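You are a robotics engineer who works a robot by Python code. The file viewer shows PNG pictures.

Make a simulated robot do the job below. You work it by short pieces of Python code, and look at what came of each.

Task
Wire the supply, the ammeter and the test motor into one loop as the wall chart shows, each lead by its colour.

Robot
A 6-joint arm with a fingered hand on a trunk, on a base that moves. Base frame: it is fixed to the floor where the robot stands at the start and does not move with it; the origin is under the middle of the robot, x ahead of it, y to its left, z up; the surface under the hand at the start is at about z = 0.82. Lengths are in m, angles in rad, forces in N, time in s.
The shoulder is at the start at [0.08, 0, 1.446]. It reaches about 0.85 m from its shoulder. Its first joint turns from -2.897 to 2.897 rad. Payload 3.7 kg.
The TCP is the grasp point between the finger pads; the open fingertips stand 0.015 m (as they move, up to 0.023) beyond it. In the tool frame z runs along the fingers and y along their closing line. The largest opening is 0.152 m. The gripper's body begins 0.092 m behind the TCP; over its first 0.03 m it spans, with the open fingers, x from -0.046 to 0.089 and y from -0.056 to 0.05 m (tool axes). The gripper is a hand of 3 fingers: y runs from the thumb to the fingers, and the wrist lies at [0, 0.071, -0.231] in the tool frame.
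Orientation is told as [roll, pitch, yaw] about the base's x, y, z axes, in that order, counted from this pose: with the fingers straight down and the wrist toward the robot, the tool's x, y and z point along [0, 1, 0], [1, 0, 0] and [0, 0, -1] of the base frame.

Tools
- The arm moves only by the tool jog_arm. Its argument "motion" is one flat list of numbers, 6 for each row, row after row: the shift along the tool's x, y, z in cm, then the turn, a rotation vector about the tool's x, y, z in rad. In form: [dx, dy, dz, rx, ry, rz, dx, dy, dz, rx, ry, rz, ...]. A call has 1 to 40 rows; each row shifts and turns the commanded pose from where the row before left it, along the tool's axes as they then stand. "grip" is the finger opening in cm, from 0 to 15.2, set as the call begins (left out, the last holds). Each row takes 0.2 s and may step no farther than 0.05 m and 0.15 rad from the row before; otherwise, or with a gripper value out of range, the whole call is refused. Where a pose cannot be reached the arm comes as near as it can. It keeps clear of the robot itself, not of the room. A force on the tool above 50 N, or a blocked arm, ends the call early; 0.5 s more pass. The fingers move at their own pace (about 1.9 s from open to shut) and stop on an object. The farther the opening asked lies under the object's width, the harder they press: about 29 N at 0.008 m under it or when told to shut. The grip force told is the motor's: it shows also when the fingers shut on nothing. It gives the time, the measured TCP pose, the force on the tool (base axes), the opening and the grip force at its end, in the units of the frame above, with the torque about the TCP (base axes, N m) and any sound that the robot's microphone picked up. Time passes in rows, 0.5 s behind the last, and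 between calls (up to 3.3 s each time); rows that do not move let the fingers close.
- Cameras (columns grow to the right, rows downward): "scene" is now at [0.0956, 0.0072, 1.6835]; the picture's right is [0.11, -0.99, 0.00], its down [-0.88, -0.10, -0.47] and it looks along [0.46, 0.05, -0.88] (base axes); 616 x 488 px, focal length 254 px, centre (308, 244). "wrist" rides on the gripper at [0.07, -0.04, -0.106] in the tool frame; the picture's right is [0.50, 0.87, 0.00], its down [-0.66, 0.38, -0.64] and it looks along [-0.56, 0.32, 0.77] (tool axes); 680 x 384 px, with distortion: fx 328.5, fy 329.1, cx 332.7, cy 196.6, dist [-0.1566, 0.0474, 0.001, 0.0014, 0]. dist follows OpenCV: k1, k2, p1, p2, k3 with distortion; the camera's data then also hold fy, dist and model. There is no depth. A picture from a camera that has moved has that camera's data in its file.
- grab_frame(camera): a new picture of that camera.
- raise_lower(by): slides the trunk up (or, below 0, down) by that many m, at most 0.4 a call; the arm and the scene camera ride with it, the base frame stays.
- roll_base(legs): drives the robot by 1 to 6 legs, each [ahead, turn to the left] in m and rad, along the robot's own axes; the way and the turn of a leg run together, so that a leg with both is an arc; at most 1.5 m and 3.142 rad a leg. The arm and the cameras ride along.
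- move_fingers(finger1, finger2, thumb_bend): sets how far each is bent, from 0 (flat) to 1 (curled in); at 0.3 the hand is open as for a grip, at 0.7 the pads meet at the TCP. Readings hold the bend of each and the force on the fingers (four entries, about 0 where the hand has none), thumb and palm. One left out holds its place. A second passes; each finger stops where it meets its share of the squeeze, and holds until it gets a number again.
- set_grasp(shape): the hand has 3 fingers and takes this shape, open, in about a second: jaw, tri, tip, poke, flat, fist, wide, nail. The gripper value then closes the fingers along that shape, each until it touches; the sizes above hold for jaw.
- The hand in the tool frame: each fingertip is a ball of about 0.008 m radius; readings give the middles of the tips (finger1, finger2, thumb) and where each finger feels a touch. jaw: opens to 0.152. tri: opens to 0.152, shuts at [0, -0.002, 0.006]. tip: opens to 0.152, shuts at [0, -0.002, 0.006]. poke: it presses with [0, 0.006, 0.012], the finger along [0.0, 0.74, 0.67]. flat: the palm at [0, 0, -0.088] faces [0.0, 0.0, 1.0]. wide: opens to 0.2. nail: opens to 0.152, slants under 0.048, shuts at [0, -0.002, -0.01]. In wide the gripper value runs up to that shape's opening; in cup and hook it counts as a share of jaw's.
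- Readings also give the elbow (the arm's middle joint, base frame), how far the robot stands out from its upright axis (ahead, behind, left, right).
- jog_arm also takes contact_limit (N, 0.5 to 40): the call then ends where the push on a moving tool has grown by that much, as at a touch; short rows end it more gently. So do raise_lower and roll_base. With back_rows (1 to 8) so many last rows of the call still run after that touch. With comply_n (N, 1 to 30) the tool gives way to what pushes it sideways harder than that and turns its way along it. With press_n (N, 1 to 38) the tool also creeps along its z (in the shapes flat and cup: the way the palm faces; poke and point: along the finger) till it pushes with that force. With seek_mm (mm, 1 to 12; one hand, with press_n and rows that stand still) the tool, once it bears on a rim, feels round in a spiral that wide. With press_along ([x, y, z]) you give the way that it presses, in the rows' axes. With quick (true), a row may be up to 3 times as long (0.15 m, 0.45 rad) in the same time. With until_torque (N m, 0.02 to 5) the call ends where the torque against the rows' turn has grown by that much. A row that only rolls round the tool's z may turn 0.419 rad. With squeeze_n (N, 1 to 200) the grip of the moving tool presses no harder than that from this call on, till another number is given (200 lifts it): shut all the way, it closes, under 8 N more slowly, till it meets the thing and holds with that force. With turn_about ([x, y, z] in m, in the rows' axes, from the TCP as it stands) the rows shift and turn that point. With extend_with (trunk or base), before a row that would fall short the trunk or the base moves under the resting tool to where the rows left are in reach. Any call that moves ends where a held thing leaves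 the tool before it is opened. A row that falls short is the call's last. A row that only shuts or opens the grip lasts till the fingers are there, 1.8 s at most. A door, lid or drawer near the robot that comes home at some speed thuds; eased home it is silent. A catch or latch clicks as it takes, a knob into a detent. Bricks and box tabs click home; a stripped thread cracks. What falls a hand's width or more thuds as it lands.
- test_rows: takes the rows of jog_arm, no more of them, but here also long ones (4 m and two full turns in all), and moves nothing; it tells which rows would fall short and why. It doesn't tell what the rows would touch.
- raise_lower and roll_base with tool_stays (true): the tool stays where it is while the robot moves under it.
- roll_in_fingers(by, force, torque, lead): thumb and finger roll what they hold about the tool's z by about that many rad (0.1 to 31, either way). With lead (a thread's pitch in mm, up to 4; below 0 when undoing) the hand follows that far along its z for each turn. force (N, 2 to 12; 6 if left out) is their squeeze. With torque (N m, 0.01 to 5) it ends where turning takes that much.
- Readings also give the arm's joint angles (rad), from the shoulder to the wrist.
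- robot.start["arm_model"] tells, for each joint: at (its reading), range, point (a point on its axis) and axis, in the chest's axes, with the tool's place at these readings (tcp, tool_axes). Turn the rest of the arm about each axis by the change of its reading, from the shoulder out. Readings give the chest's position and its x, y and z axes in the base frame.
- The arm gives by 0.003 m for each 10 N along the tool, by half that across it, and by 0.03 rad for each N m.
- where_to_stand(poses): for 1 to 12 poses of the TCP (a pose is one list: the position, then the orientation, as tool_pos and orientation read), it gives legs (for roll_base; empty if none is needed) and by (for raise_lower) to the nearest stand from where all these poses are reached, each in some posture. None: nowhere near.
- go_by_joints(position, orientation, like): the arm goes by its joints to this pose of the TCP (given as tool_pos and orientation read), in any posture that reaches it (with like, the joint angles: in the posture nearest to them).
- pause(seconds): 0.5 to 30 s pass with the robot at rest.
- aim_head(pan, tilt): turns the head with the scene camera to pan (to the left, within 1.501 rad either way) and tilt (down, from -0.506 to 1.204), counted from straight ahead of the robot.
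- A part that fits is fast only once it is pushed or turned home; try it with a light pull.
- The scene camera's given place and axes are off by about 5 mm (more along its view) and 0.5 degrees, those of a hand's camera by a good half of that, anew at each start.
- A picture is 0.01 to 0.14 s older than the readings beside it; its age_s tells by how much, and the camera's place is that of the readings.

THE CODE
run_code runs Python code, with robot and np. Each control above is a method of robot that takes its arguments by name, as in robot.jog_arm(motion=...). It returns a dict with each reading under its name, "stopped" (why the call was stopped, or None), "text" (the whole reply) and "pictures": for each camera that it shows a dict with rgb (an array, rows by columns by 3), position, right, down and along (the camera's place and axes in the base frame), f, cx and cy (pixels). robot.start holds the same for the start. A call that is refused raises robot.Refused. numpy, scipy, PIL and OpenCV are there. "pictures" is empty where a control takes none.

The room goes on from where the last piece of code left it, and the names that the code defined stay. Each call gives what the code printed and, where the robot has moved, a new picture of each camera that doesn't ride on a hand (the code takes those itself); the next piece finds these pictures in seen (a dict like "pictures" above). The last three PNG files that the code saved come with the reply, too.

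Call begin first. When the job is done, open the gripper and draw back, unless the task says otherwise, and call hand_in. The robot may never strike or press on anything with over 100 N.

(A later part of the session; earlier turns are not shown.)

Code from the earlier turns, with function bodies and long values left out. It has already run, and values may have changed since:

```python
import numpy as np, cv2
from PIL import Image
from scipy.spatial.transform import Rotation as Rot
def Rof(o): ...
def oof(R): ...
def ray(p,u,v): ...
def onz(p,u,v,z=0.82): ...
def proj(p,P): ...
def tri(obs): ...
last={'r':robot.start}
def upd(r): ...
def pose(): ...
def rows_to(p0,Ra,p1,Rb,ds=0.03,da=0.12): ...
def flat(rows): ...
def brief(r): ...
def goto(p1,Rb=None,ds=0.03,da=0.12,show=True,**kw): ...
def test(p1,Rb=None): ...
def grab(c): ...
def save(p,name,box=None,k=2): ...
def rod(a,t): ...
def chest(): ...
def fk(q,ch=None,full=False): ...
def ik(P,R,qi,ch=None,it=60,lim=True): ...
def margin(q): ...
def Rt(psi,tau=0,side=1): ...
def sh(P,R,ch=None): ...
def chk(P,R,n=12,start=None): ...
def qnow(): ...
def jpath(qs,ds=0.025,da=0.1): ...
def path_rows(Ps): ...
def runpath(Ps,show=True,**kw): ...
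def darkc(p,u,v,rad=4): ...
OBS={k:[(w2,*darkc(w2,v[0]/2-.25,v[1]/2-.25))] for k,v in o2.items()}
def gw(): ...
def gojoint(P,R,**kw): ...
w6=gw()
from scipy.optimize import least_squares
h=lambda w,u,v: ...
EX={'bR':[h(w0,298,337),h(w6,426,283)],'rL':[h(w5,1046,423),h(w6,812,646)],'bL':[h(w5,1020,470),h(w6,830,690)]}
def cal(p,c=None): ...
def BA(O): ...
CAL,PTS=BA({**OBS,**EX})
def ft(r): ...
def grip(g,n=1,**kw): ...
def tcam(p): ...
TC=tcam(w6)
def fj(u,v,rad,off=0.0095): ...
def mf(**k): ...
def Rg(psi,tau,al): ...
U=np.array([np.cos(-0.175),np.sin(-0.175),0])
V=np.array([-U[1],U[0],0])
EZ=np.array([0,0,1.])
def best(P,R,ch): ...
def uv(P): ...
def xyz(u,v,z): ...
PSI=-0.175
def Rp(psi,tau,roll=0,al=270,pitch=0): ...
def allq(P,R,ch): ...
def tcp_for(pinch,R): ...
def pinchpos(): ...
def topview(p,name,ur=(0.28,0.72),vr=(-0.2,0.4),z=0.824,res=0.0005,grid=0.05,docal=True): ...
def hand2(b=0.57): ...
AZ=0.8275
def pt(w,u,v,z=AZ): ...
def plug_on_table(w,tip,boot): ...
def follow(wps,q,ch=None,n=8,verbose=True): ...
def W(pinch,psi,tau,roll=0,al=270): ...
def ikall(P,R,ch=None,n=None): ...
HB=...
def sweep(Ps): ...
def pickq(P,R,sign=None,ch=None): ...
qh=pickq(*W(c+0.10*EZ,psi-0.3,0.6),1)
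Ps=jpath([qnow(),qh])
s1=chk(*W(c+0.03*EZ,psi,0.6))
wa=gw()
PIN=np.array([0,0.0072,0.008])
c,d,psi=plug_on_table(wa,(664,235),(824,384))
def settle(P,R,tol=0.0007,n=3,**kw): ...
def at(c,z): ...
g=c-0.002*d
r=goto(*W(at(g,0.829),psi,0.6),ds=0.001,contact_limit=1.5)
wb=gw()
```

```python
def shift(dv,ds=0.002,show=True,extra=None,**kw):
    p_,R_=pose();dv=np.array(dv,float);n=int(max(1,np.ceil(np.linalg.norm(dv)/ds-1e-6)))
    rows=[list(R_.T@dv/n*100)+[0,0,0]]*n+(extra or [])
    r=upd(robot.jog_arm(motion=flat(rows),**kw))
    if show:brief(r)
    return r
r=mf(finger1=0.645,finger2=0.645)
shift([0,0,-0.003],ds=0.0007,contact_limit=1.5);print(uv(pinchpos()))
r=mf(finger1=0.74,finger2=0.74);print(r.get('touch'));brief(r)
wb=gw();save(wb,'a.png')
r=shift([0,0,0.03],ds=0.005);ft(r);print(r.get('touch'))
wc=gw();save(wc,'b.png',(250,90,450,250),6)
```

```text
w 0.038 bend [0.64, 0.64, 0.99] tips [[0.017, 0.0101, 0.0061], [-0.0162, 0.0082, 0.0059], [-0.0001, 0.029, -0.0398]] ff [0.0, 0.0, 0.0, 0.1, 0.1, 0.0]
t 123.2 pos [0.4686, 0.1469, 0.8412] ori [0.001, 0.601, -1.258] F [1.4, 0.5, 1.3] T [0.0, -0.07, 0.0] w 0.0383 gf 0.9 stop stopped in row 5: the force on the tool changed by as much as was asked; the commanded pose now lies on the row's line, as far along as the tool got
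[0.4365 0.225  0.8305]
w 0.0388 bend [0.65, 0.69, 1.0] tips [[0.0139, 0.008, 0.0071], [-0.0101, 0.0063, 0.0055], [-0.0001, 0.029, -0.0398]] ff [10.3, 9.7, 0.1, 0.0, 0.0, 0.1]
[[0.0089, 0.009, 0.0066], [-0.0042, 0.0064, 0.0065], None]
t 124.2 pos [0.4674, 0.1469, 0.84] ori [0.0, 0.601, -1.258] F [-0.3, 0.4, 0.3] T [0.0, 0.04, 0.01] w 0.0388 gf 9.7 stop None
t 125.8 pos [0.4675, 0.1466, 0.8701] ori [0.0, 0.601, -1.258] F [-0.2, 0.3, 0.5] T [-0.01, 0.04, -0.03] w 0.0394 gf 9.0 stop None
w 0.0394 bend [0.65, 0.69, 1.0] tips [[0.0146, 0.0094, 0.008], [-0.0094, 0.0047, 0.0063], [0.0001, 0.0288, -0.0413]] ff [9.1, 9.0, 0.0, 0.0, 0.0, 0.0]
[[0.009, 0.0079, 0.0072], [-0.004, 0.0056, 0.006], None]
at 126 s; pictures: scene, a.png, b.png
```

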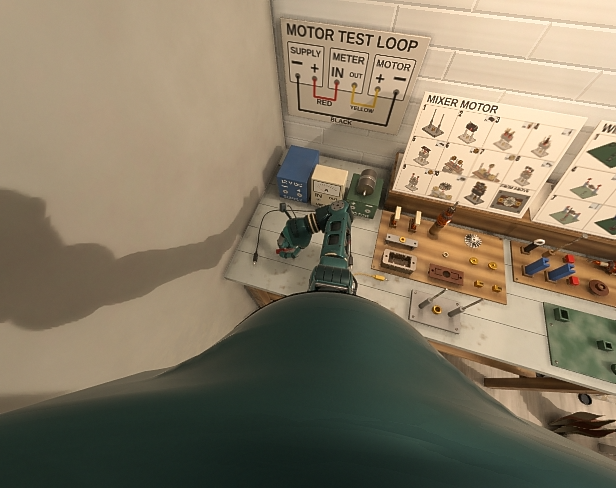

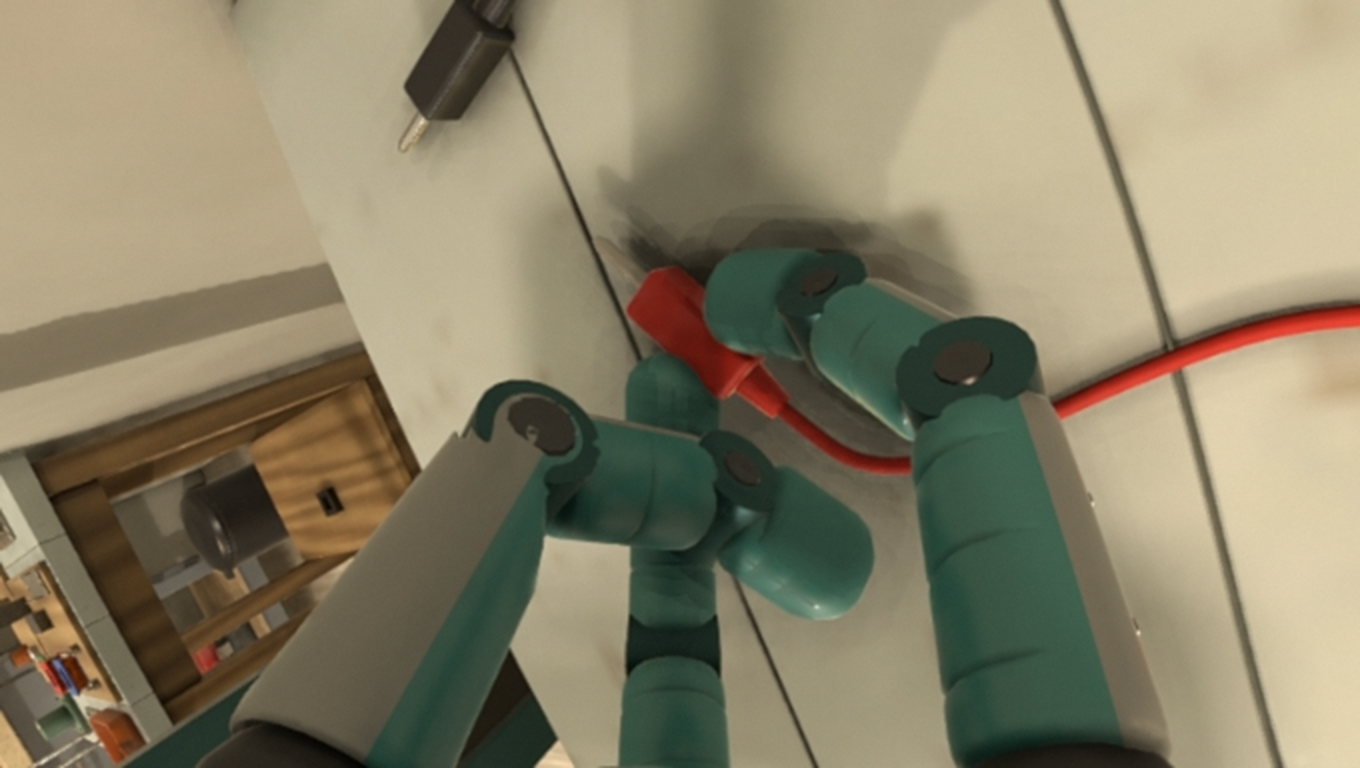

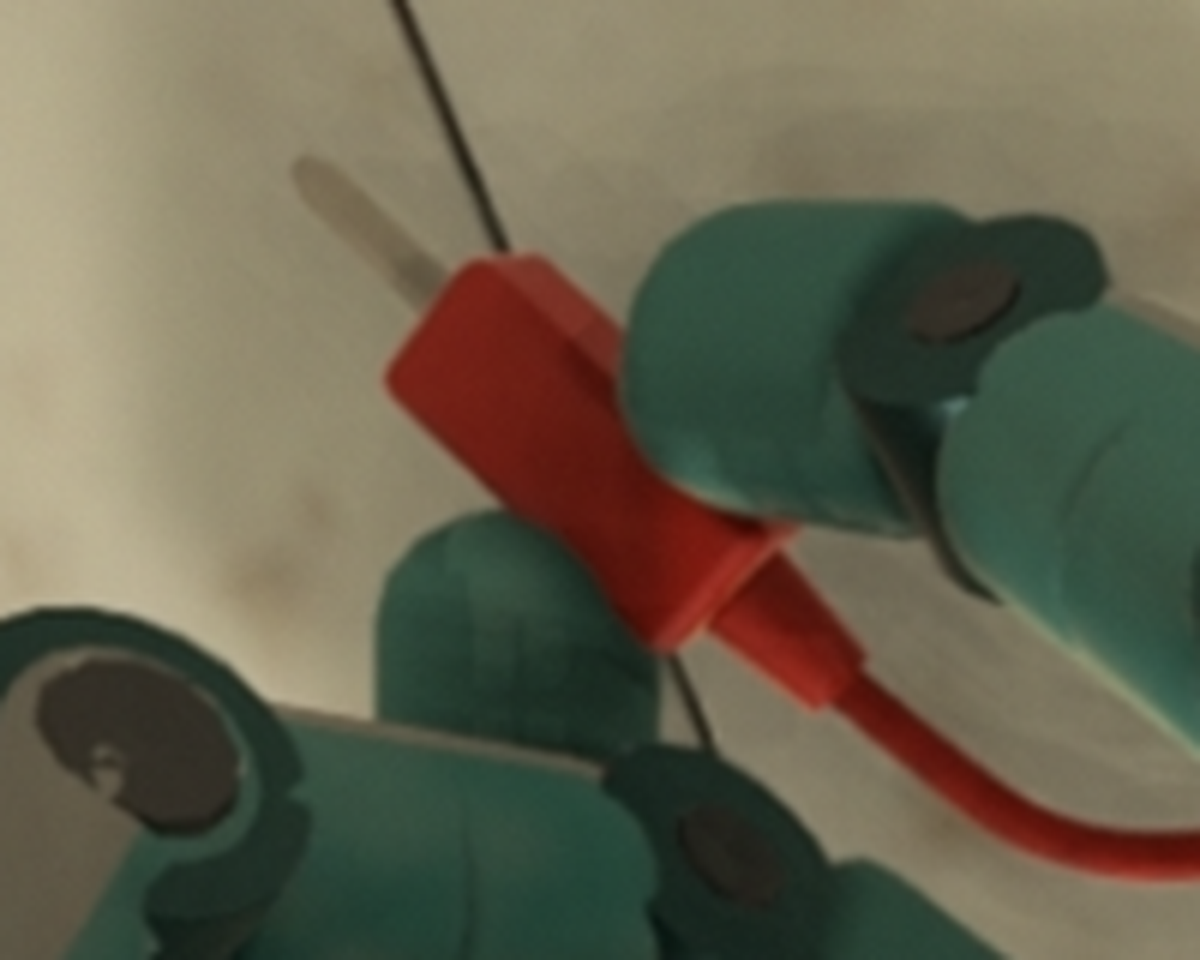

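```python
wa_=W(xyz(0.48,0.23,0.87),0.9,0.6)
s1=chk(*wa_);goto(s1[0],s1[1],ds=0.012,da=0.07)
qb=pickq(*W(xyz(0.57,0.237,0.868),PSI,0.6),1);print(qb)
Ps=jpath([qnow(),qb],0.012,0.06);sweep(Ps)
print(robot.test_rows(motion=flat(path_rows(Ps)[:40]))['text'],len(Ps))
save(gw(),'a.png')
```

```text
margins [0.18, 0.23, 0.3, 0.36, 0.43, 0.51, 0.59, 0.67, 0.76, 0.85, 0.94, 0.97] q [ 0.01  0.05  1.59  1.18 -0.97  1.86]
t 129.2 pos [0.5132, 0.1439, 0.8815] ori [-0.005, 0.6, -2.246] F [0.3, 0.5, -0.7] T [0.0, 0.03, 0.04] w 0.0398 gf 9.1 stop None
[-0.4578  0.2414  0.      1.3367  2.0211  0.6848  1.2082]
tips [0.4577 0.1896 0.8668] [0.61   0.2732 0.9469] | body [0.3932 0.1231 0.8947] [0.5997 0.292  1.0513] | wrist [0.3824 0.0646 1.0284] [0.3986 0.237  1.0313]
every row is in reach
fingertips at the last pose, as now bent (base frame): [[0.598, 0.12, 0.868], [0.605, 0.143, 0.872], [0.558, 0.142, 0.896]] 36
at 129 s; pictures: scene, a.png
```

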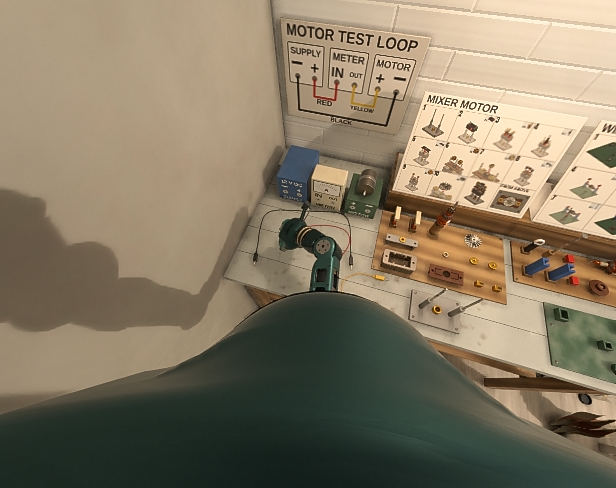

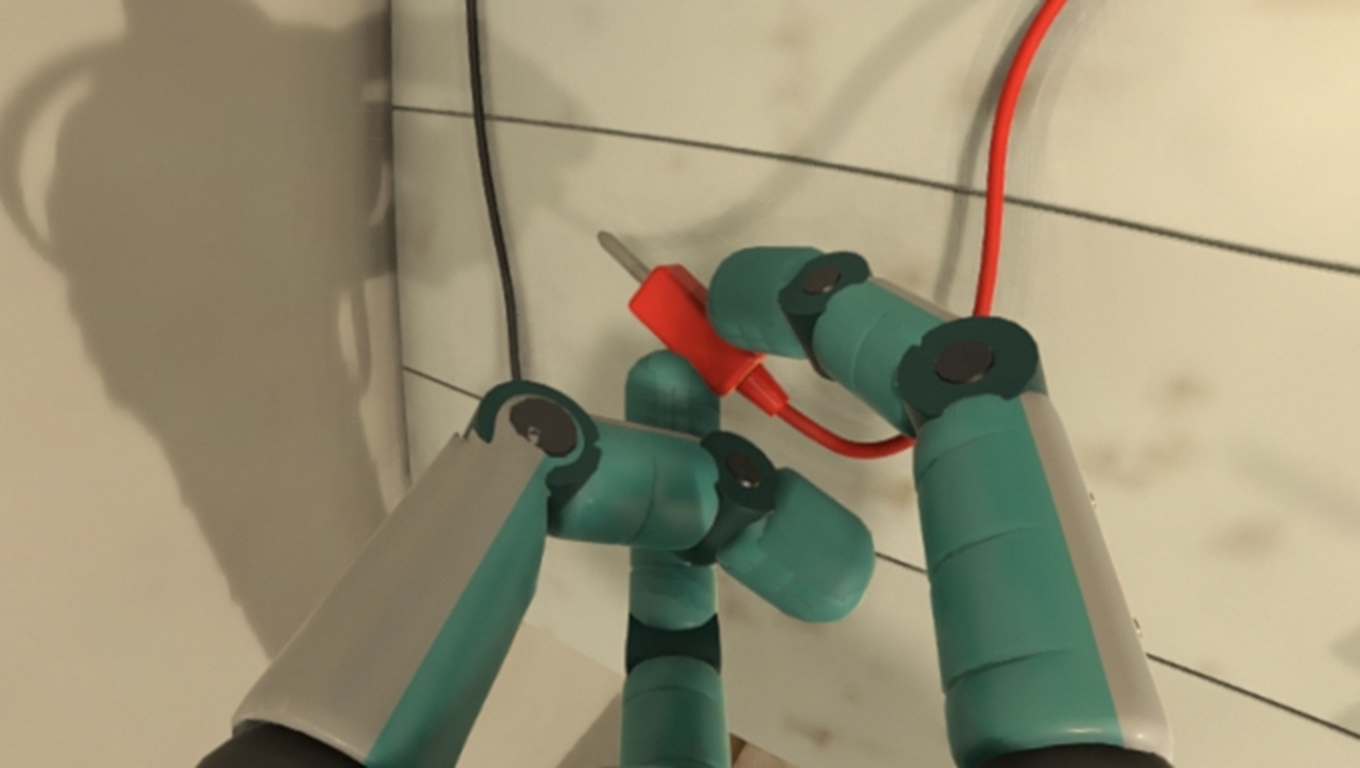

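```python
ft(last['r'])
r=runpath(Ps);ft(r);print(r.get('touch'),qnow(),r['chest position'])
wc=gw();save(wc,'a.png')
```

```text
w 0.0398 bend [0.65, 0.69, 1.0] tips [[0.0146, 0.0094, 0.008], [-0.0089, 0.005, 0.0049], [0.0001, 0.0288, -0.0413]] ff [9.1, 9.0, 0.0, 0.0, 0.0, 0.0]
t 136.6 pos [0.604, 0.1338, 0.8779] ori [0.013, 0.601, 2.972] F [0.6, 0.6, -0.2] T [-0.01, -0.05, 0.01] w 0.0398 gf 9.0 stop None
w 0.0398 bend [0.65, 0.69, 1.0] tips [[0.0146, 0.0094, 0.008], [-0.0089, 0.005, 0.0049], [0.0001, 0.0288, -0.0413]] ff [9.1, 9.1, 0.1, 0.0, 0.0, 0.1]
[[0.0094, 0.0082, 0.0064], [-0.0037, 0.0065, 0.0063], None] [-0.461  0.244  0.     1.326  2.011  0.688  1.211] [-0.0, 0.0001, 1.3848]
at 137 s; pictures: scene, a.png
```

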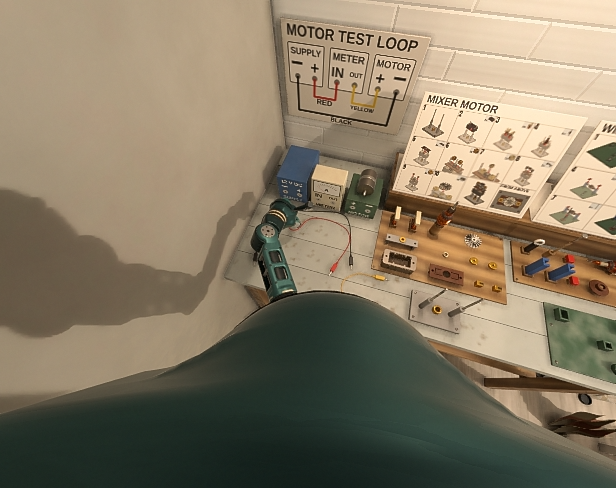

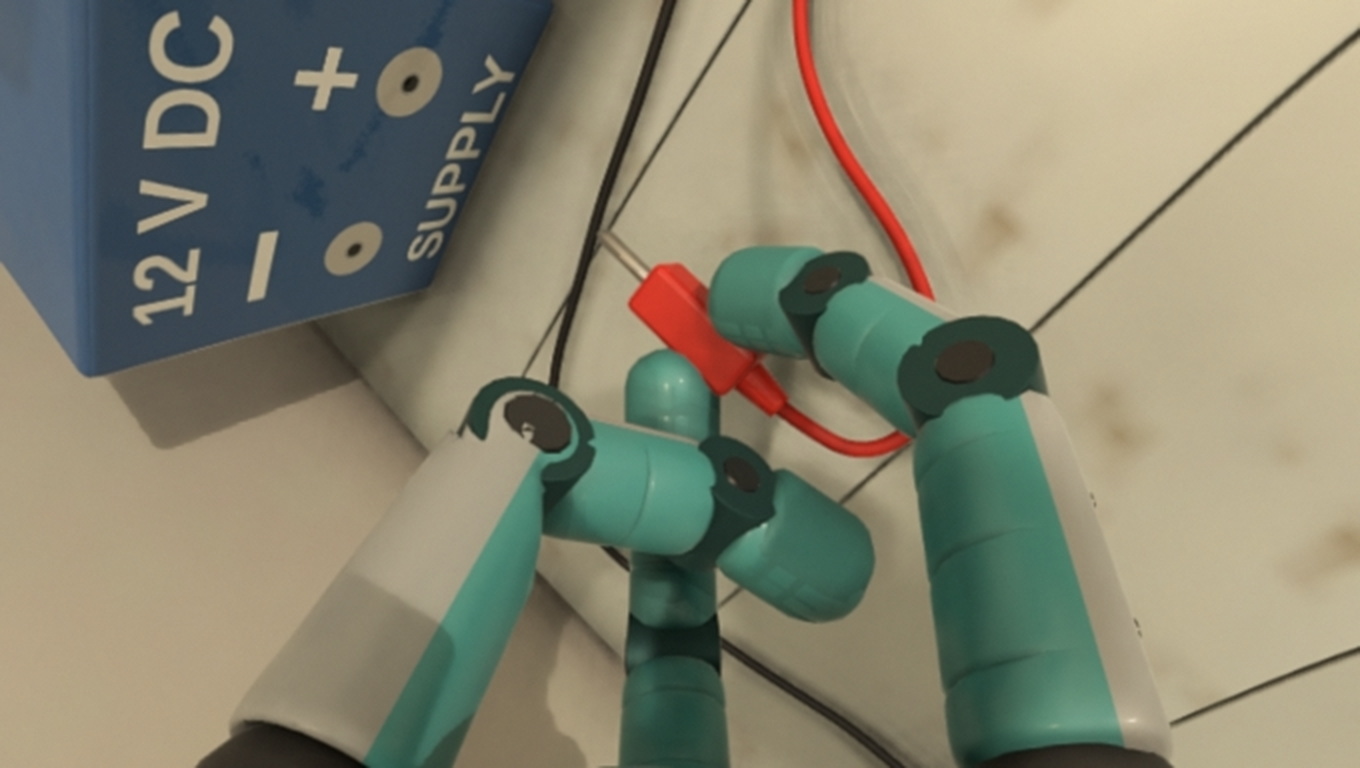

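```python
from scipy.spatial import ConvexHull
from scipy.ndimage import map_coordinates,gaussian_filter
DIM=dict(L=0.030,w=0.014,pin=0.017,boot=0.010,rb=0.0012,rp=0.002,r1=0.0042,r2=0.0032)
sph=np.array([[np.cos(a)*np.cos(b),np.sin(a)*np.cos(b),np.sin(b)] for a in np.linspace(0,2*np.pi,16,endpoint=False) for b in np.linspace(-np.pi/2,np.pi/2,9)])
ang=np.linspace(0,2*np.pi,24,endpoint=False)
def parts(D):
    h=np.array([D['L']/2,D['w']/2,D['w']/2])-D['rb']
    body=np.vstack([h*np.array([a,b,c_])+D['rb']*sph for a in(-1,1) for b in(-1,1) for c_ in(-1,1)])
    ring=lambda x,r:np.stack([np.full(24,x),r*np.cos(ang),r*np.sin(ang)],1)
    pin=np.vstack([ring(D['L']/2,D['rp']),ring(D['L']/2+D['pin']-0.003,D['rp']),ring(D['L']/2+D['pin'],0.0011)])
    boot=np.vstack([ring(-D['L']/2,D['r1']),ring(-D['L']/2-D['boot'],D['r2'])])
    return [body,pin,boot]
def inside(poly,pt,m=0): return cv2.pointPolygonTest(poly.astype(np.float32),(float(pt[0]),float(pt[1])),True)>-m
def samples(cam,c,R,D):
    ps=parts(D);pr=[proj(cam,c+p@R.T) for p in ps];hs=[ConvexHull(x).vertices for x in pr];out=[]
    for i in range(3):
        hv=hs[i];P2=pr[i][hv];cen=P2.mean(0)
        seg=np.roll(P2,-1,0)-P2;ln=np.linalg.norm(seg,axis=1);cum=np.r_[0,np.cumsum(ln)]
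        for s_ in np.arange(0,cum[-1],1.5):
            k=min(np.searchsorted(cum,s_,'right')-1,len(hv)-1);t=(s_-cum[k])/ln[k];x=P2[k]+t*seg[k]
            if any(j!=i and inside(pr[j][hs[j]],x,1.5) for j in range(3)):continue
            n=np.array([seg[k][1],-seg[k][0]])/ln[k]
            if n@(x-cen)<0:n=-n
            out.append((i,hv[k],hv[(k+1)%len(hv)],t,x,n))
    return out
def fitplug(p,cam,c0,R0_,D=None,sp=(0.003,0.003,0.003),sr=(0.15,0.08,0.08),free=(),name=None,it=5,rng_=4,extra=None):
    D=dict(D or DIM);im=gaussian_filter(p['rgb'].astype(float),(0.4,0.4,0));im=np.sqrt(im+5)
    rgb=gaussian_filter(p['rgb'].astype(float),(0.5,0.5,0));teal=((rgb[...,1]>1.22*rgb[...,0]+2)).astype(np.uint8);teal=cv2.dilate(teal,np.ones((5,5)))
    x=np.r_[np.zeros(6),[D[k] for k in free]]
    def un(x):
        Dn=dict(D);Dn.update(zip(free,x[6:]));return c0+R0_@x[:3],R0_@Rot.from_rotvec(x[3:6]).as_matrix(),Dn
    for k in range(it):
        S=samples(cam,*un(x));obs=[];rr=max(1.5,rng_-k)
        ts=np.arange(-rr-.5,rr+.51,0.25)
        for i,a,b,t,pt_,n in S:
            if teal[int(round(pt_[1])),int(round(pt_[0]))]:continue
            xy=pt_+ts[:,None]*n;pf=np.stack([map_coordinates(im[...,ch],[xy[:,1],xy[:,0]],order=1) for ch in range(3)],1)
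            g=np.linalg.norm(pf[4:]-pf[:-4],axis=1);tt=ts[2:-2];j=np.argmax(g*np.exp(-tt**2/(2*(1.5*rr)**2)))
            if g[j]<0.45 or j==0 or j==len(g)-1:continue
            m=np.abs(tt-tt[j])<=1.0;w=np.clip(g[m]-0.5*g[j],0,None);e=(w*tt[m]).sum()/w.sum()
            obs.append((i,a,b,t,pt_+e*n,n))
        I=np.array([o[0] for o in obs]);A=np.array([o[1] for o in obs]);B=np.array([o[2] for o in obs]);T=np.array([o[3] for o in obs])[:,None];E=np.array([o[4] for o in obs]);N=np.array([o[5] for o in obs])
        def res(x):
            c,R,Dn=un(x);ps=parts(Dn);X=np.array([ps[i][a]*(1-t)+ps[i][b]*t for i,a,b,t in zip(I,A,B,T[:,0])])
            r=((proj(cam,c+X@R.T)-E)*N).sum(1)/0.6
            r=np.sign(r)*np.sqrt(np.log1p(r*r*2)/2)
            return np.r_[r,x[:3]/np.array(sp),x[3:6]/np.array(sr),extra(c,R) if extra else []]
        s=least_squares(res,x,x_scale=np.r_[[0.001]*3,[0.03]*3,[0.001]*len(free)]);x=s.x
    c,R,Dn=un(x);sd=np.sqrt(np.diag(np.linalg.inv(s.jac.T@s.jac)))
    print('fit n',len(obs),'rms',round(float(np.sqrt(np.mean(s.fun[:len(obs)]**2))*.6),2),'dx',x[:3],'dr',x[3:6],'sd',sd[:6],{k:round(Dn[k],4) for k in free})
    if name:
        cc=proj(cam,c)[0].astype(int);x0,y0=max(cc[0]-85,0),max(cc[1]-80,0);K=6
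        o=cv2.resize(np.ascontiguousarray(p['rgb'][y0:y0+140,x0:x0+170]),None,fx=K,fy=K,interpolation=cv2.INTER_CUBIC)
        for s_ in samples(cam,c,R,Dn):cv2.circle(o,tuple(np.round((s_[4]-[x0,y0]+.5)*K-.5).astype(int).tolist()),1,(0,255,255),-1)
        for e in E:cv2.circle(o,tuple(np.round((e-[x0,y0]+.5)*K-.5).astype(int).tolist()),1,(0,0,255),-1)
        Image.fromarray(o).save(name)
    return c,R
def Rz(a): return Rot.from_rotvec([0,0,a]).as_matrix()
c_t,R_t=fitplug(wa,cal(wa),c,Rz(psi),sp=(.003,.003,.0002),sr=(.01,.01,.08),free=('L','w','pin','boot','r1','r2','rp'),name='a.png')
```

```text
fit n 164 rms 0.27 dx [ 0.0005 -0.0003  0.    ] dr [-0.0007  0.0004  0.016 ] sd [0.0001 0.0001 0.0002 0.0099 0.0097 0.005 ] {'L': np.float64(0.0293), 'w': np.float64(0.0124), 'pin': np.float64(0.0176), 'boot': np.float64(0.0101), 'r1': np.float64(0.0042), 'r2': np.float64(0.0023), 'rp': np.float64(0.002)}
at 137 s; pictures: a.png
```

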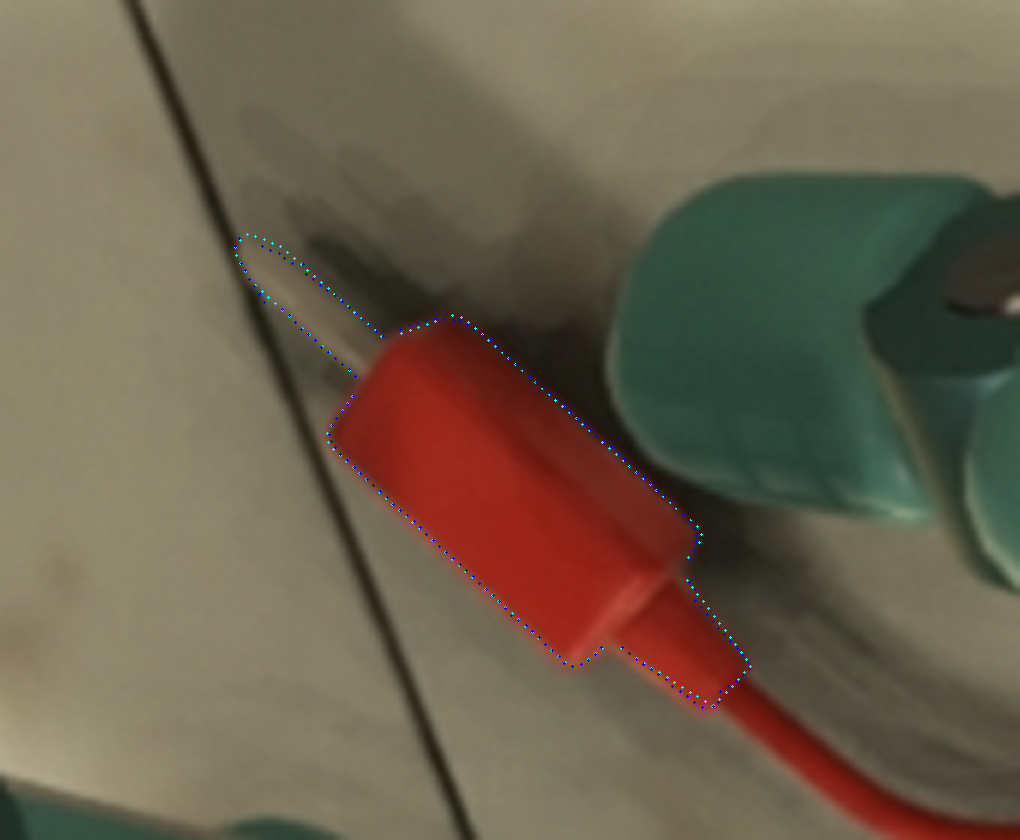

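```python
DIM.update(L=0.0294,w=0.0125,pin=0.0177,boot=0.0101,r1=0.0042,r2=0.0026)
TIP=DIM['L']/2+DIM['pin']
def plugR(tau): # plug axes in tool frame
    x=np.array([0,-np.cos(tau),np.sin(tau)]);z=np.array([0,-np.sin(tau),-np.cos(tau)]);return np.stack([x,np.cross(z,x),z],1)
def inhand(w,init=None,tau=0.6,name='a.png',**kw):
    tips=np.array(last['r']['fingertips']);mx=tips[:2,0].mean()
    if init is None:
        Rr=plugR(tau);c0=PIN+[mx,0,0]+Rr@[0.002,0,-0.0015]
    else: c0,Rr=init
    def extra(c,R):
        s_=(np.array([mx,*PIN[1:]])-c)@R[:,0];return [((c+s_*R[:,0])[0]-mx)/0.0006]
    c,R=fitplug(w,TC,c0,Rr,name=name,extra=extra,**kw)
    e=Rot.from_matrix(plugR(tau).T@R).as_rotvec()
    print('centre',c,'tip',c+TIP*R[:,0],'rot vs nominal (roll,pitch down,yaw left)',e);return c,R
H=inhand(wc,it=7,rng_=6)
def sock(w,k,rad=4):
    c=cal(w);u_,v_=proj(c,PTS[k])[0];u2,v2=darkc(w,u_,v_,6);u2,v2=darkc(w,u2,v2,rad)
    o,d_=ray(c,u2,v2);X=o+d_*((PTS[k]-o)@U)/(d_@U);print(k,'pred',(round(u_,1),round(v_,1)),'seen',(round(u2,1),round(v2,1)),uv(X),'diff',uv(X-PTS[k]));return X,(w,u2,v2)
X,o=sock(wc,'S+');OBS['S+'].append(o)
X,o=sock(wc,'S-');OBS['S-'].append(o)
```

```text
fit n 133 rms 0.21 dx [ 0.0049  0.0008 -0.0018] dr [ 0.1786  0.015  -0.0269] sd [0.0001 0.0002 0.0003 0.0151 0.0147 0.0066] {}
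centre [0.0021 0.0034 0.0146] tip [ 0.0029 -0.023   0.0333] rot vs nominal (roll,pitch down,yaw left) [ 0.1786  0.015  -0.0269]
S+ pred (np.float64(208.6), np.float64(47.2)) seen (np.float64(204.3), np.float64(41.2)) [0.6795 0.2336 0.8664] diff [-0.     -0.0033  0.0043]
S- pred (np.float64(180.9), np.float64(128.0)) seen (np.float64(176.7), np.float64(124.5)) [0.6798 0.2898 0.8662] diff [ 0.     -0.0036  0.0042]
at 137 s; pictures: a.png
```

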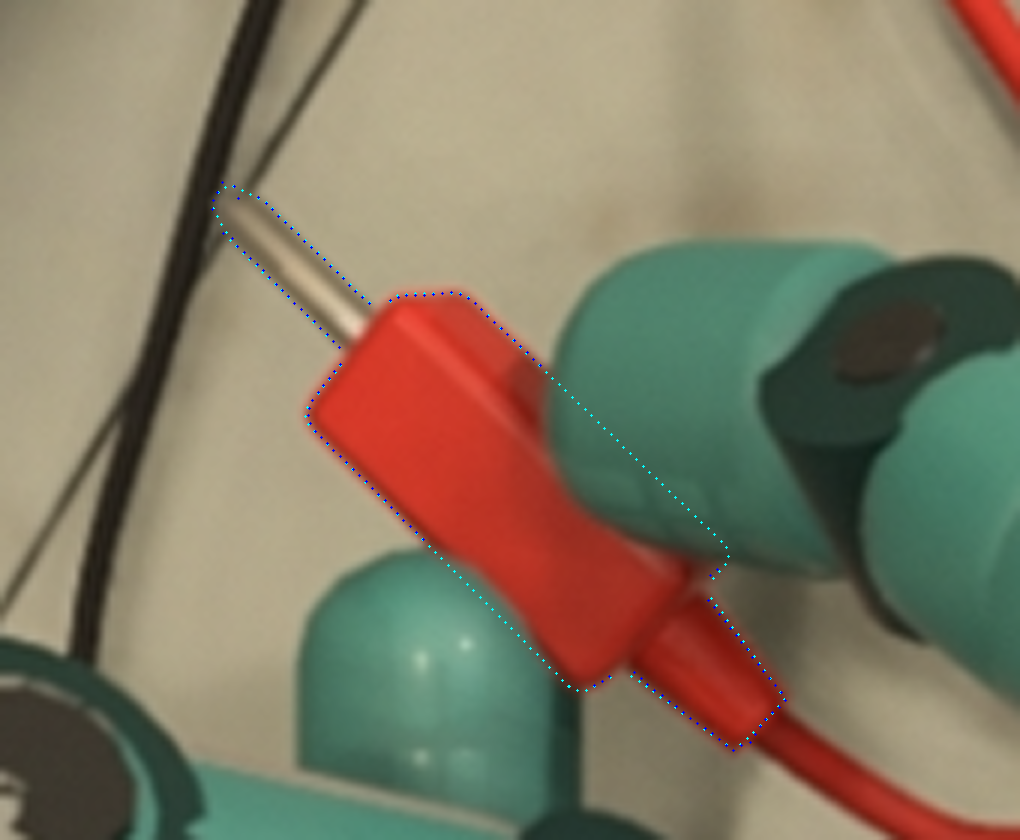

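```python
def BA2(O,zfix=None):
    ks=list(O);X0=np.array([tri(O[k])[0] for k in ks]);vs=[]
    for k in ks:
        for p,u_,v_ in O[k]:
            if not any(p is q for q in vs):vs.append(p)
    n=len(ks)
    def res(x):
        cams=[cal(p,x[:6]+x[6+3*n+6*j:12+3*n+6*j]) for j,p in enumerate(vs)];out=[]
        for i,k in enumerate(ks):
            for p,u_,v_ in O[k]:
                j=[p is q for q in vs].index(True);out+=list((proj(cams[j],x[6+3*i:9+3*i])[0]-[u_,v_])/0.3)
        pv=x[6+3*n:].reshape(-1,6)/[.0005,.0005,.0005,.002,.002,.002]
        return np.r_[out,x[:3]/0.003,x[3:6]/0.005,pv.ravel()]
    s=least_squares(res,np.r_[np.zeros(6),X0.ravel(),np.zeros(6*len(vs))],x_scale=0.001,loss='soft_l1')
    print('cal',s.x[:6],'sd',np.sqrt(np.diag(np.linalg.inv(s.jac.T@s.jac)))[:9],'cost',s.cost,len(s.fun)-len(s.x))
    print('view dev',np.abs(s.x[6+3*n:].reshape(-1,6)).max(0))
    return s.x[:6],{k:s.x[6+3*i:9+3*i] for i,k in enumerate(ks)}
CAL,PTS=BA2({**OBS,**EX})
for k,v in PTS.items():print(k,uv(v))
TC=tcam(w6)
H=inhand(wc,it=7,rng_=6,name=None)
def align(H,Rref):
    dnow=Rref@H[1][:,0];ax=np.cross(dnow,U);return Rot.from_rotvec(ax/np.linalg.norm(ax)*np.arcsin(np.linalg.norm(ax))).as_matrix()@Rref
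def tippos(H):
    p_,R_=pose();return p_+R_@(H[0]+TIP*H[1][:,0])
def tip_to(H,X,R,**kw): return goto(X-R@(H[0]+TIP*H[1][:,0]),R,**kw)
RI=align(H,Rp(PSI,0.6))
tip_to(H,PTS['S+']-0.035*U,RI,ds=0.01)
wd=gw();X,o=sock(wd,'S+');OBS['S+'].append(o);X,o=sock(wd,'S-');OBS['S-'].append(o)
tip_to(H,PTS['S+']-0.012*U,RI,ds=0.005,contact_limit=2)
wd=gw();X,o=sock(wd,'S+');OBS['S+'].append(o);X,o=sock(wd,'S-');OBS['S-'].append(o)
H=inhand(wd,H,name='a.png');print(uv(tippos(H)));save(wd,'b.png')
```

```text
cal [-0.0022  0.0003 -0.0021 -0.0031 -0.0014 -0.0018] sd [0.0007 0.001  0.0011 0.0022 0.0025 0.0023 0.0018 0.0012 0.0017] cost 7.688465362035193 43
view dev [0.0006 0.0004 0.0005 0.0019 0.003  0.0015]
S- [0.6782 0.2913 0.8674]
S+ [0.6777 0.2351 0.8675]
IN [0.6762 0.1605 0.8679]
OUT [0.6754 0.1044 0.8682]
M+ [0.6743 0.0303 0.8685]
M- [ 0.6737 -0.0257  0.8686]
bR [ 0.4499 -0.0171  0.8325]
rL [0.3748 0.2511 0.8319]
bL [0.3754 0.3007 0.8307]
fit n 135 rms 0.22 dx [0.003  0.0021 0.0006] dr [ 0.1839  0.0238 -0.0259] sd [0.0001 0.0002 0.0003 0.0148 0.0143 0.0065] {}
centre [0.0007 0.0036 0.0116] tip [ 0.0015 -0.0226  0.0305] rot vs nominal (roll,pitch down,yaw left) [ 0.1839  0.0238 -0.0259]
t 137.8 pos [0.6386, 0.1262, 0.8793] ori [-0.005, 0.623, 2.99] F [1.7, -0.2, -0.3] T [-0.04, 0.0, 0.0] w 0.0395 gf 8.8 stop None
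S+ pred (np.float64(251.3), np.float64(72.1)) seen (np.float64(250.4), np.float64(78.6)) [0.6777 0.239  0.866 ] diff [ 0.      0.0039 -0.0015]
S- pred (np.float64(214.7), np.float64(152.7)) seen (np.float64(214.0), np.float64(158.0)) [0.6782 0.2962 0.8661] diff [-0.      0.0049 -0.0013]
t 139.1 pos [0.6612, 0.1228, 0.8788] ori [-0.004, 0.622, 2.98] F [0.2, 0.3, -0.8] T [0.01, -0.06, 0.0] w 0.0396 gf 9.5 stop None
S+ pred (np.float64(282.6), np.float64(104.9)) seen (np.float64(281.2), np.float64(108.2)) [0.6777 0.2371 0.8671] diff [ 0.      0.002  -0.0004]
S- pred (np.float64(240.1), np.float64(184.0)) seen (np.float64(239.0), np.float64(186.2)) [0.6782 0.2933 0.8673] diff [ 0.      0.002  -0.0001]
fit n 109 rms 0.26 dx [ 0.     -0.0002  0.0004] dr [-0.0163  0.0634  0.017 ] sd [0.0001 0.0002 0.0004 0.0159 0.0255 0.0089] {}
centre [0.0009 0.0034 0.0113] tip [ 0.0008 -0.0217  0.0318] rot vs nominal (roll,pitch down,yaw left) [ 0.1685  0.0856 -0.0029]
[0.6659 0.2358 0.8656]
at 139 s; pictures: scene, a.png, b.png
```

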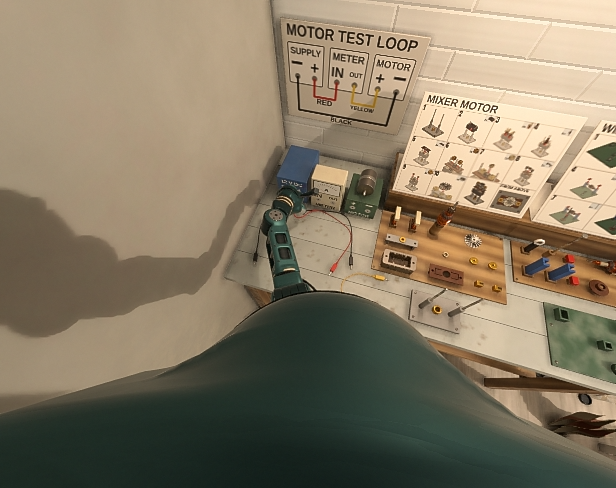

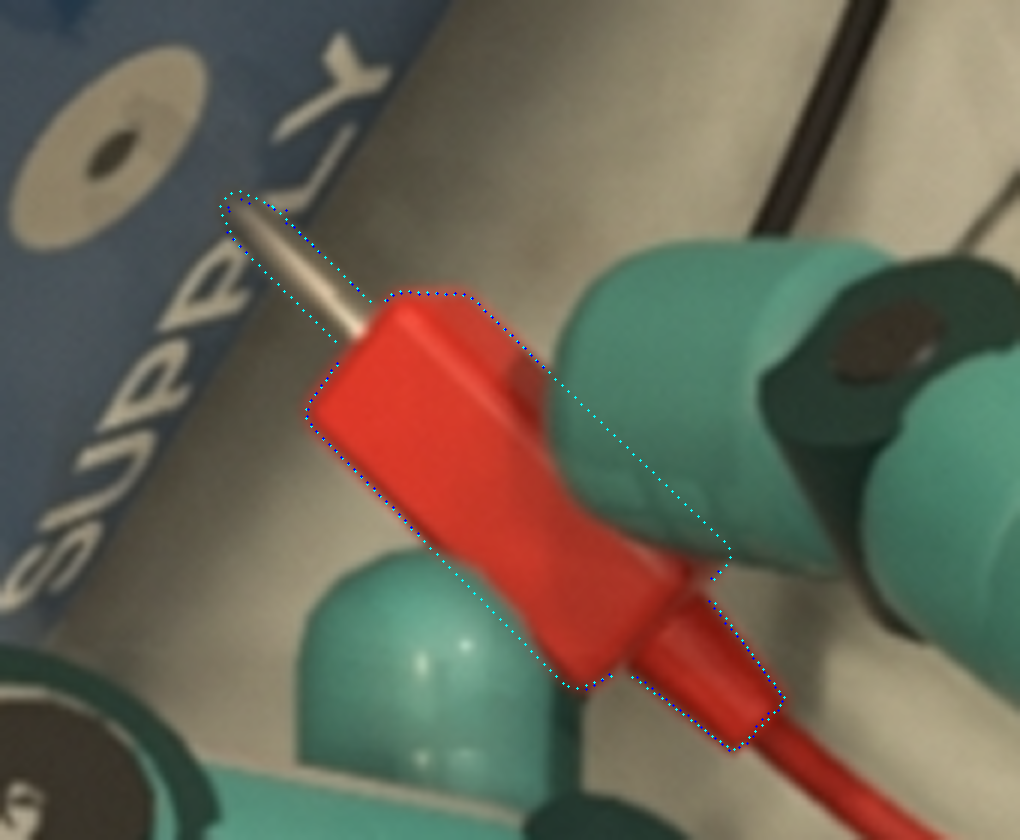

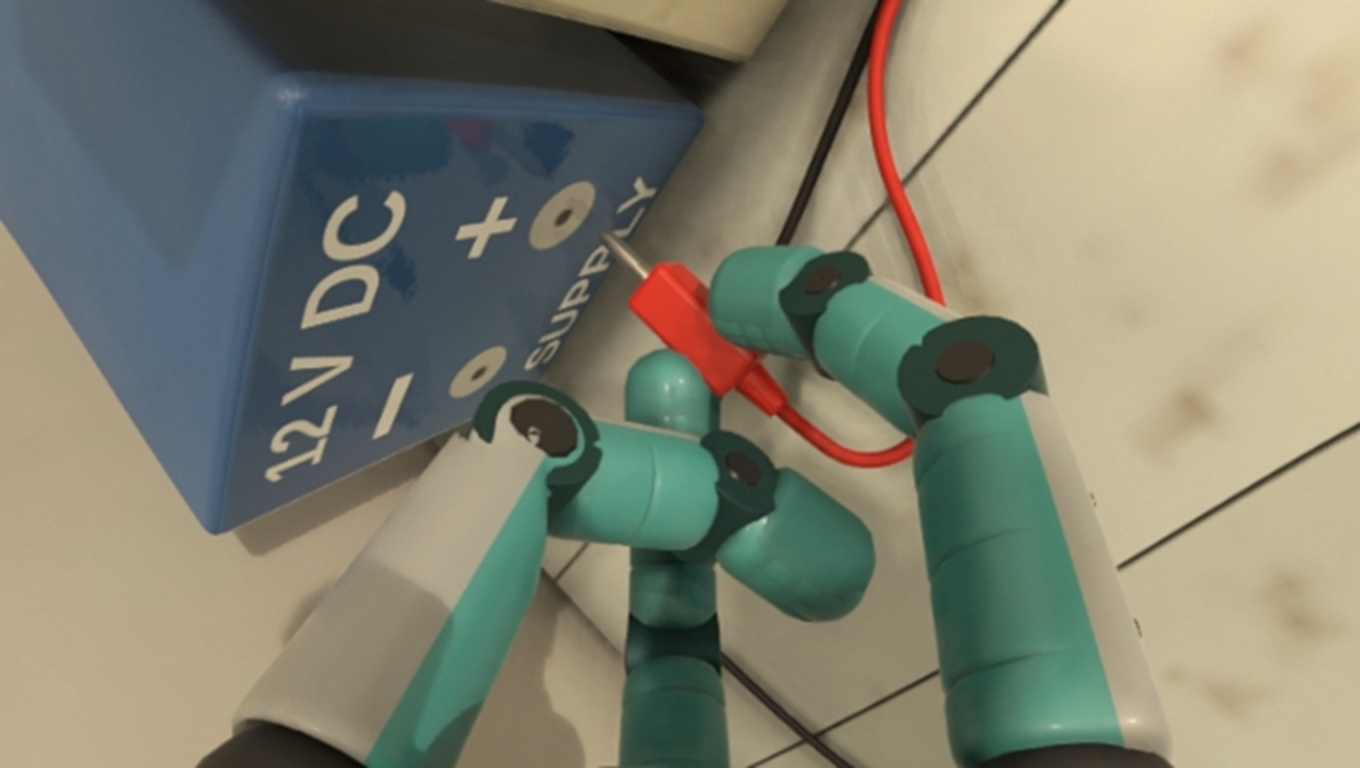

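```python
def BA2(O,zfix={}):
    ks=list(O);X0=np.array([tri(O[k])[0] for k in ks]);vs=[]
    for k in ks:
        for p,u_,v_ in O[k]:
            if not any(p is q for q in vs):vs.append(p)
    n=len(ks)
    def res(x):
        cams=[cal(p,x[:6]+x[6+3*n+6*j:12+3*n+6*j]) for j,p in enumerate(vs)];out=[]
        for i,k in enumerate(ks):
            for p,u_,v_ in O[k]:
                j=[p is q for q in vs].index(True);out+=list((proj(cams[j],x[6+3*i:9+3*i])[0]-[u_,v_])/0.3)
            if k in zfix: out.append((x[8+3*i]-zfix[k])/0.001)
        pv=x[6+3*n:].reshape(-1,6)/[.0005,.0005,.0005,.002,.002,.002]
        zs=np.array([x[8+3*i] for i,k in enumerate(ks) if k in OBS])
        return np.r_[out,x[:3]/0.003,x[3:6]/0.005,pv.ravel(),(zs-zs.mean())/0.0002]
    s=least_squares(res,np.r_[np.zeros(6),X0.ravel(),np.zeros(6*len(vs))],x_scale=0.001,loss='soft_l1')
    print('cal',s.x[:6],'sd',np.sqrt(np.diag(np.linalg.inv(s.jac.T@s.jac)))[:9],'cost',s.cost,len(s.fun)-len(s.x))
    print('view dev',np.abs(s.x[6+3*n:].reshape(-1,6)).max(0))
    return s.x[:6],{k:s.x[6+3*i:9+3*i] for i,k in enumerate(ks)}
CAL,PTS=BA2({**OBS,**EX},dict(bR=0.8278,rL=0.8278,bL=0.8278))
for k,v in PTS.items():print(k,uv(v))
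TC=tcam(w6);print(TC['position'])
H=inhand(wc,it=7,rng_=6,name=None)
def gw(wait=True):
    if wait: upd(robot.pause(seconds=0.5))
    p=grab('wrist');p['tp'],p['tR']=pose();return p
PAIR={'S+':'S-','S-':'S+','IN':'OUT','OUT':'IN','M+':'M-','M-':'M+'}
def sock2(w,k,both=True):
    c=cal(w);px=[]
    for kk in ([k,PAIR[k]] if both else [k]):
        u_,v_=proj(c,PTS[kk])[0];u2,v2=darkc(w,u_,v_,7);px.append(darkc(w,u2,v2,5 if kk==k else 4))
    rays=[ray(c,*x) for x in px];D=[np.zeros(3),np.sign((PTS[PAIR[k]]-PTS[k])@V)*0.0562*V]
    A=np.eye(3)/0.0025**2;b=A@PTS[k]
    for (o,d_),dd in zip(rays,D):
        M=(np.eye(3)-np.outer(d_,d_))/0.0003**2;A=A+M;b=b+M@(o-dd)
    X=np.linalg.solve(A,b);o,d_=rays[0];X=o+d_*((X-o)@d_)
    print(k,'px',np.round(px,1).tolist(),uv(X));return X
wd=gw();X=sock2(wd,'S+');print('tip',uv(tippos(H)),'socket-tip',uv(X-tippos(H)))
```

```text
cal [-0.0016 -0.0017 -0.0012 -0.0044 -0.0013  0.0001] sd [0.0006 0.0007 0.0007 0.0021 0.0022 0.002  0.0011 0.0009 0.0009] cost 15.06632951507393 60
view dev [0.0005 0.0012 0.0009 0.0026 0.0023 0.0026]
S- [0.679  0.2925 0.8654]
S+ [0.6784 0.236  0.8653]
IN [0.6772 0.1613 0.8654]
OUT [0.6764 0.1049 0.8654]
M+ [0.6753 0.0305 0.8654]
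M- [ 0.6749 -0.0258  0.8654]
bR [ 0.4496 -0.017   0.8285]
rL [0.3738 0.2541 0.8283]
bL [0.3745 0.3037 0.8276]
[ 0.0693 -0.0436 -0.1058]
fit n 133 rms 0.21 dx [ 0.0039  0.0012 -0.0012] dr [ 0.1845  0.0176 -0.0304] sd [0.0001 0.0002 0.0003 0.0148 0.0145 0.0065] {}
centre [0.0016 0.0039 0.0136] tip [ 0.0025 -0.0225  0.0324] rot vs nominal (roll,pitch down,yaw left) [ 0.1845  0.0176 -0.0304]
S+ px [[281.8, 108.3], [245.8, 194.1]] [0.6751 0.2327 0.8712]
tip [0.6669 0.234  0.8661] socket-tip [ 0.0082 -0.0014  0.0051]
at 140 s; pictures: scene
```

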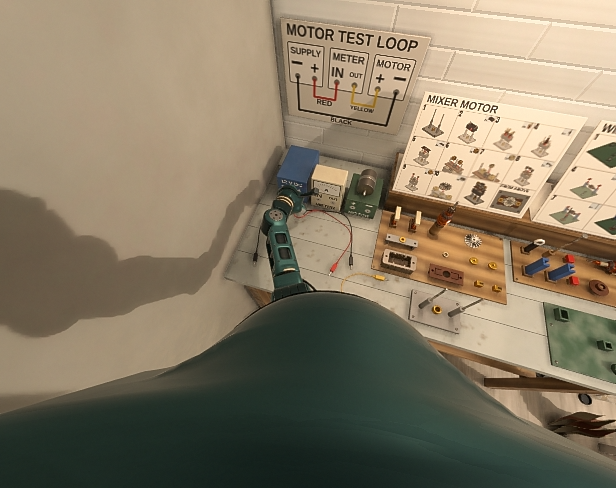

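```python
def face(w,X,half=0.02,res=0.0002):
    c=cal(w);a=np.arange(-half,half+1e-9,res);ZZ,VV=np.meshgrid(-a,-a,indexing='ij')
    P=X+VV[...,None]*V+ZZ[...,None]*EZ;m=proj(c,P.reshape(-1,3)).reshape(len(a),len(a),2).astype(np.float32)
    return cv2.remap(np.ascontiguousarray(w['rgb']),m[...,0],m[...,1],cv2.INTER_CUBIC),P
def findsock(w,X):
    im,P=face(w,X);g=im.astype(np.float32).mean(2)
    a=np.arange(-35,36)*0.0002;rr=np.hypot(*np.meshgrid(a,a));T=np.clip((rr-0.0019)/0.0012,0,1).astype(np.float32);M=(rr<0.007).astype(np.float32)
    sc=cv2.matchTemplate(g,T,cv2.TM_CCOEFF_NORMED,mask=M);sc[~np.isfinite(sc)]=0
    i,j=np.unravel_index(np.argmax(sc),sc.shape);return proj(cal(w),P[i+35,j+35])[0],sc[i,j]
def sock2(w,k,both=True):
    c=cal(w);px=[];scs=[]
    for kk in ([k,PAIR[k]] if both else [k]):
        x,sc=findsock(w,PTS[kk]);scs.append(round(float(sc),2))
        if sc>0.8 or kk==k:px.append(x)
    rays=[ray(c,*x) for x in px];D=[np.zeros(3),np.sign((PTS[PAIR[k]]-PTS[k])@V)*0.0564*V]
    A=np.eye(3)/0.002**2;b=A@PTS[k]
    for (o,d_),dd in zip(rays,D):
        M=(np.eye(3)-np.outer(d_,d_))/0.0003**2;A=A+M;b=b+M@(o-dd)
    X=np.linalg.solve(A,b);o,d_=rays[0];X=o+d_*((X-o)@d_)
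    print(k,'px',np.round(px,1).tolist(),scs,uv(X));return X
X=sock2(wd,'S+');print('tip',uv(tippos(H)),'socket-tip',uv(X-tippos(H)))
```

```text
S+ px [[282.0, 108.1], [239.6, 186.1]] [0.97, 0.97] [0.6786 0.236  0.8651]
tip [0.6669 0.234  0.8661] socket-tip [ 0.0118  0.002  -0.001 ]
at 140 s; pictures: none, as the robot has not moved
```

```python
def zoom(w,name,H=None,X=None,K=8,hw=60):
    cc=proj(TC,H[0]+TIP*H[1][:,0])[0].astype(int);x0,y0=max(cc[0]-hw+10,0),max(cc[1]-hw+15,0)
    o=cv2.resize(np.ascontiguousarray(w['rgb'][y0:y0+2*hw,x0:x0+2*hw]),None,fx=K,fy=K,interpolation=cv2.INTER_CUBIC)
    f=lambda x:tuple(np.round((x-[x0,y0]+.5)*K-.5).astype(int).tolist())
    t=H[0]+TIP*H[1][:,0];ut=w['tR'].T@U
    for s_ in np.arange(0,0.0121,0.002):cv2.circle(o,f(proj(TC,t+s_*ut)[0]),2,(0,255,255),-1)
    if X is not None:cv2.circle(o,f(proj(cal(w),X)[0]),3,(255,0,255),-1)
    Image.fromarray(o).save(name)
def look(k,name='a.png',refit=False):
    global H
    w=gw()
    if refit:H=inhand(w,H,name=None,sr=(.05,.02,.02),sp=(.001,.001,.001),it=3,rng_=2)
    X=sock2(w,k);e=X-tippos(H);print('socket-tip',uv(e));zoom(w,name,H,X);return w,X,e
e=X-tippos(H)
shift(e-0.004*U,contact_limit=2)
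wd,X,e=look('S+')
```

```text
t 140.9 pos [0.6686, 0.1239, 0.8773] ori [-0.004, 0.624, 2.981] F [0.1, -0.2, -0.2] T [0.0, -0.02, 0.01] w 0.0396 gf 8.5 stop None
S+ px [[293.5, 114.0]] [0.94, 0.36] [0.6776 0.2354 0.8646]
socket-tip [ 0.0036 -0.0011  0.0003]
at 141 s; pictures: scene, a.png
```

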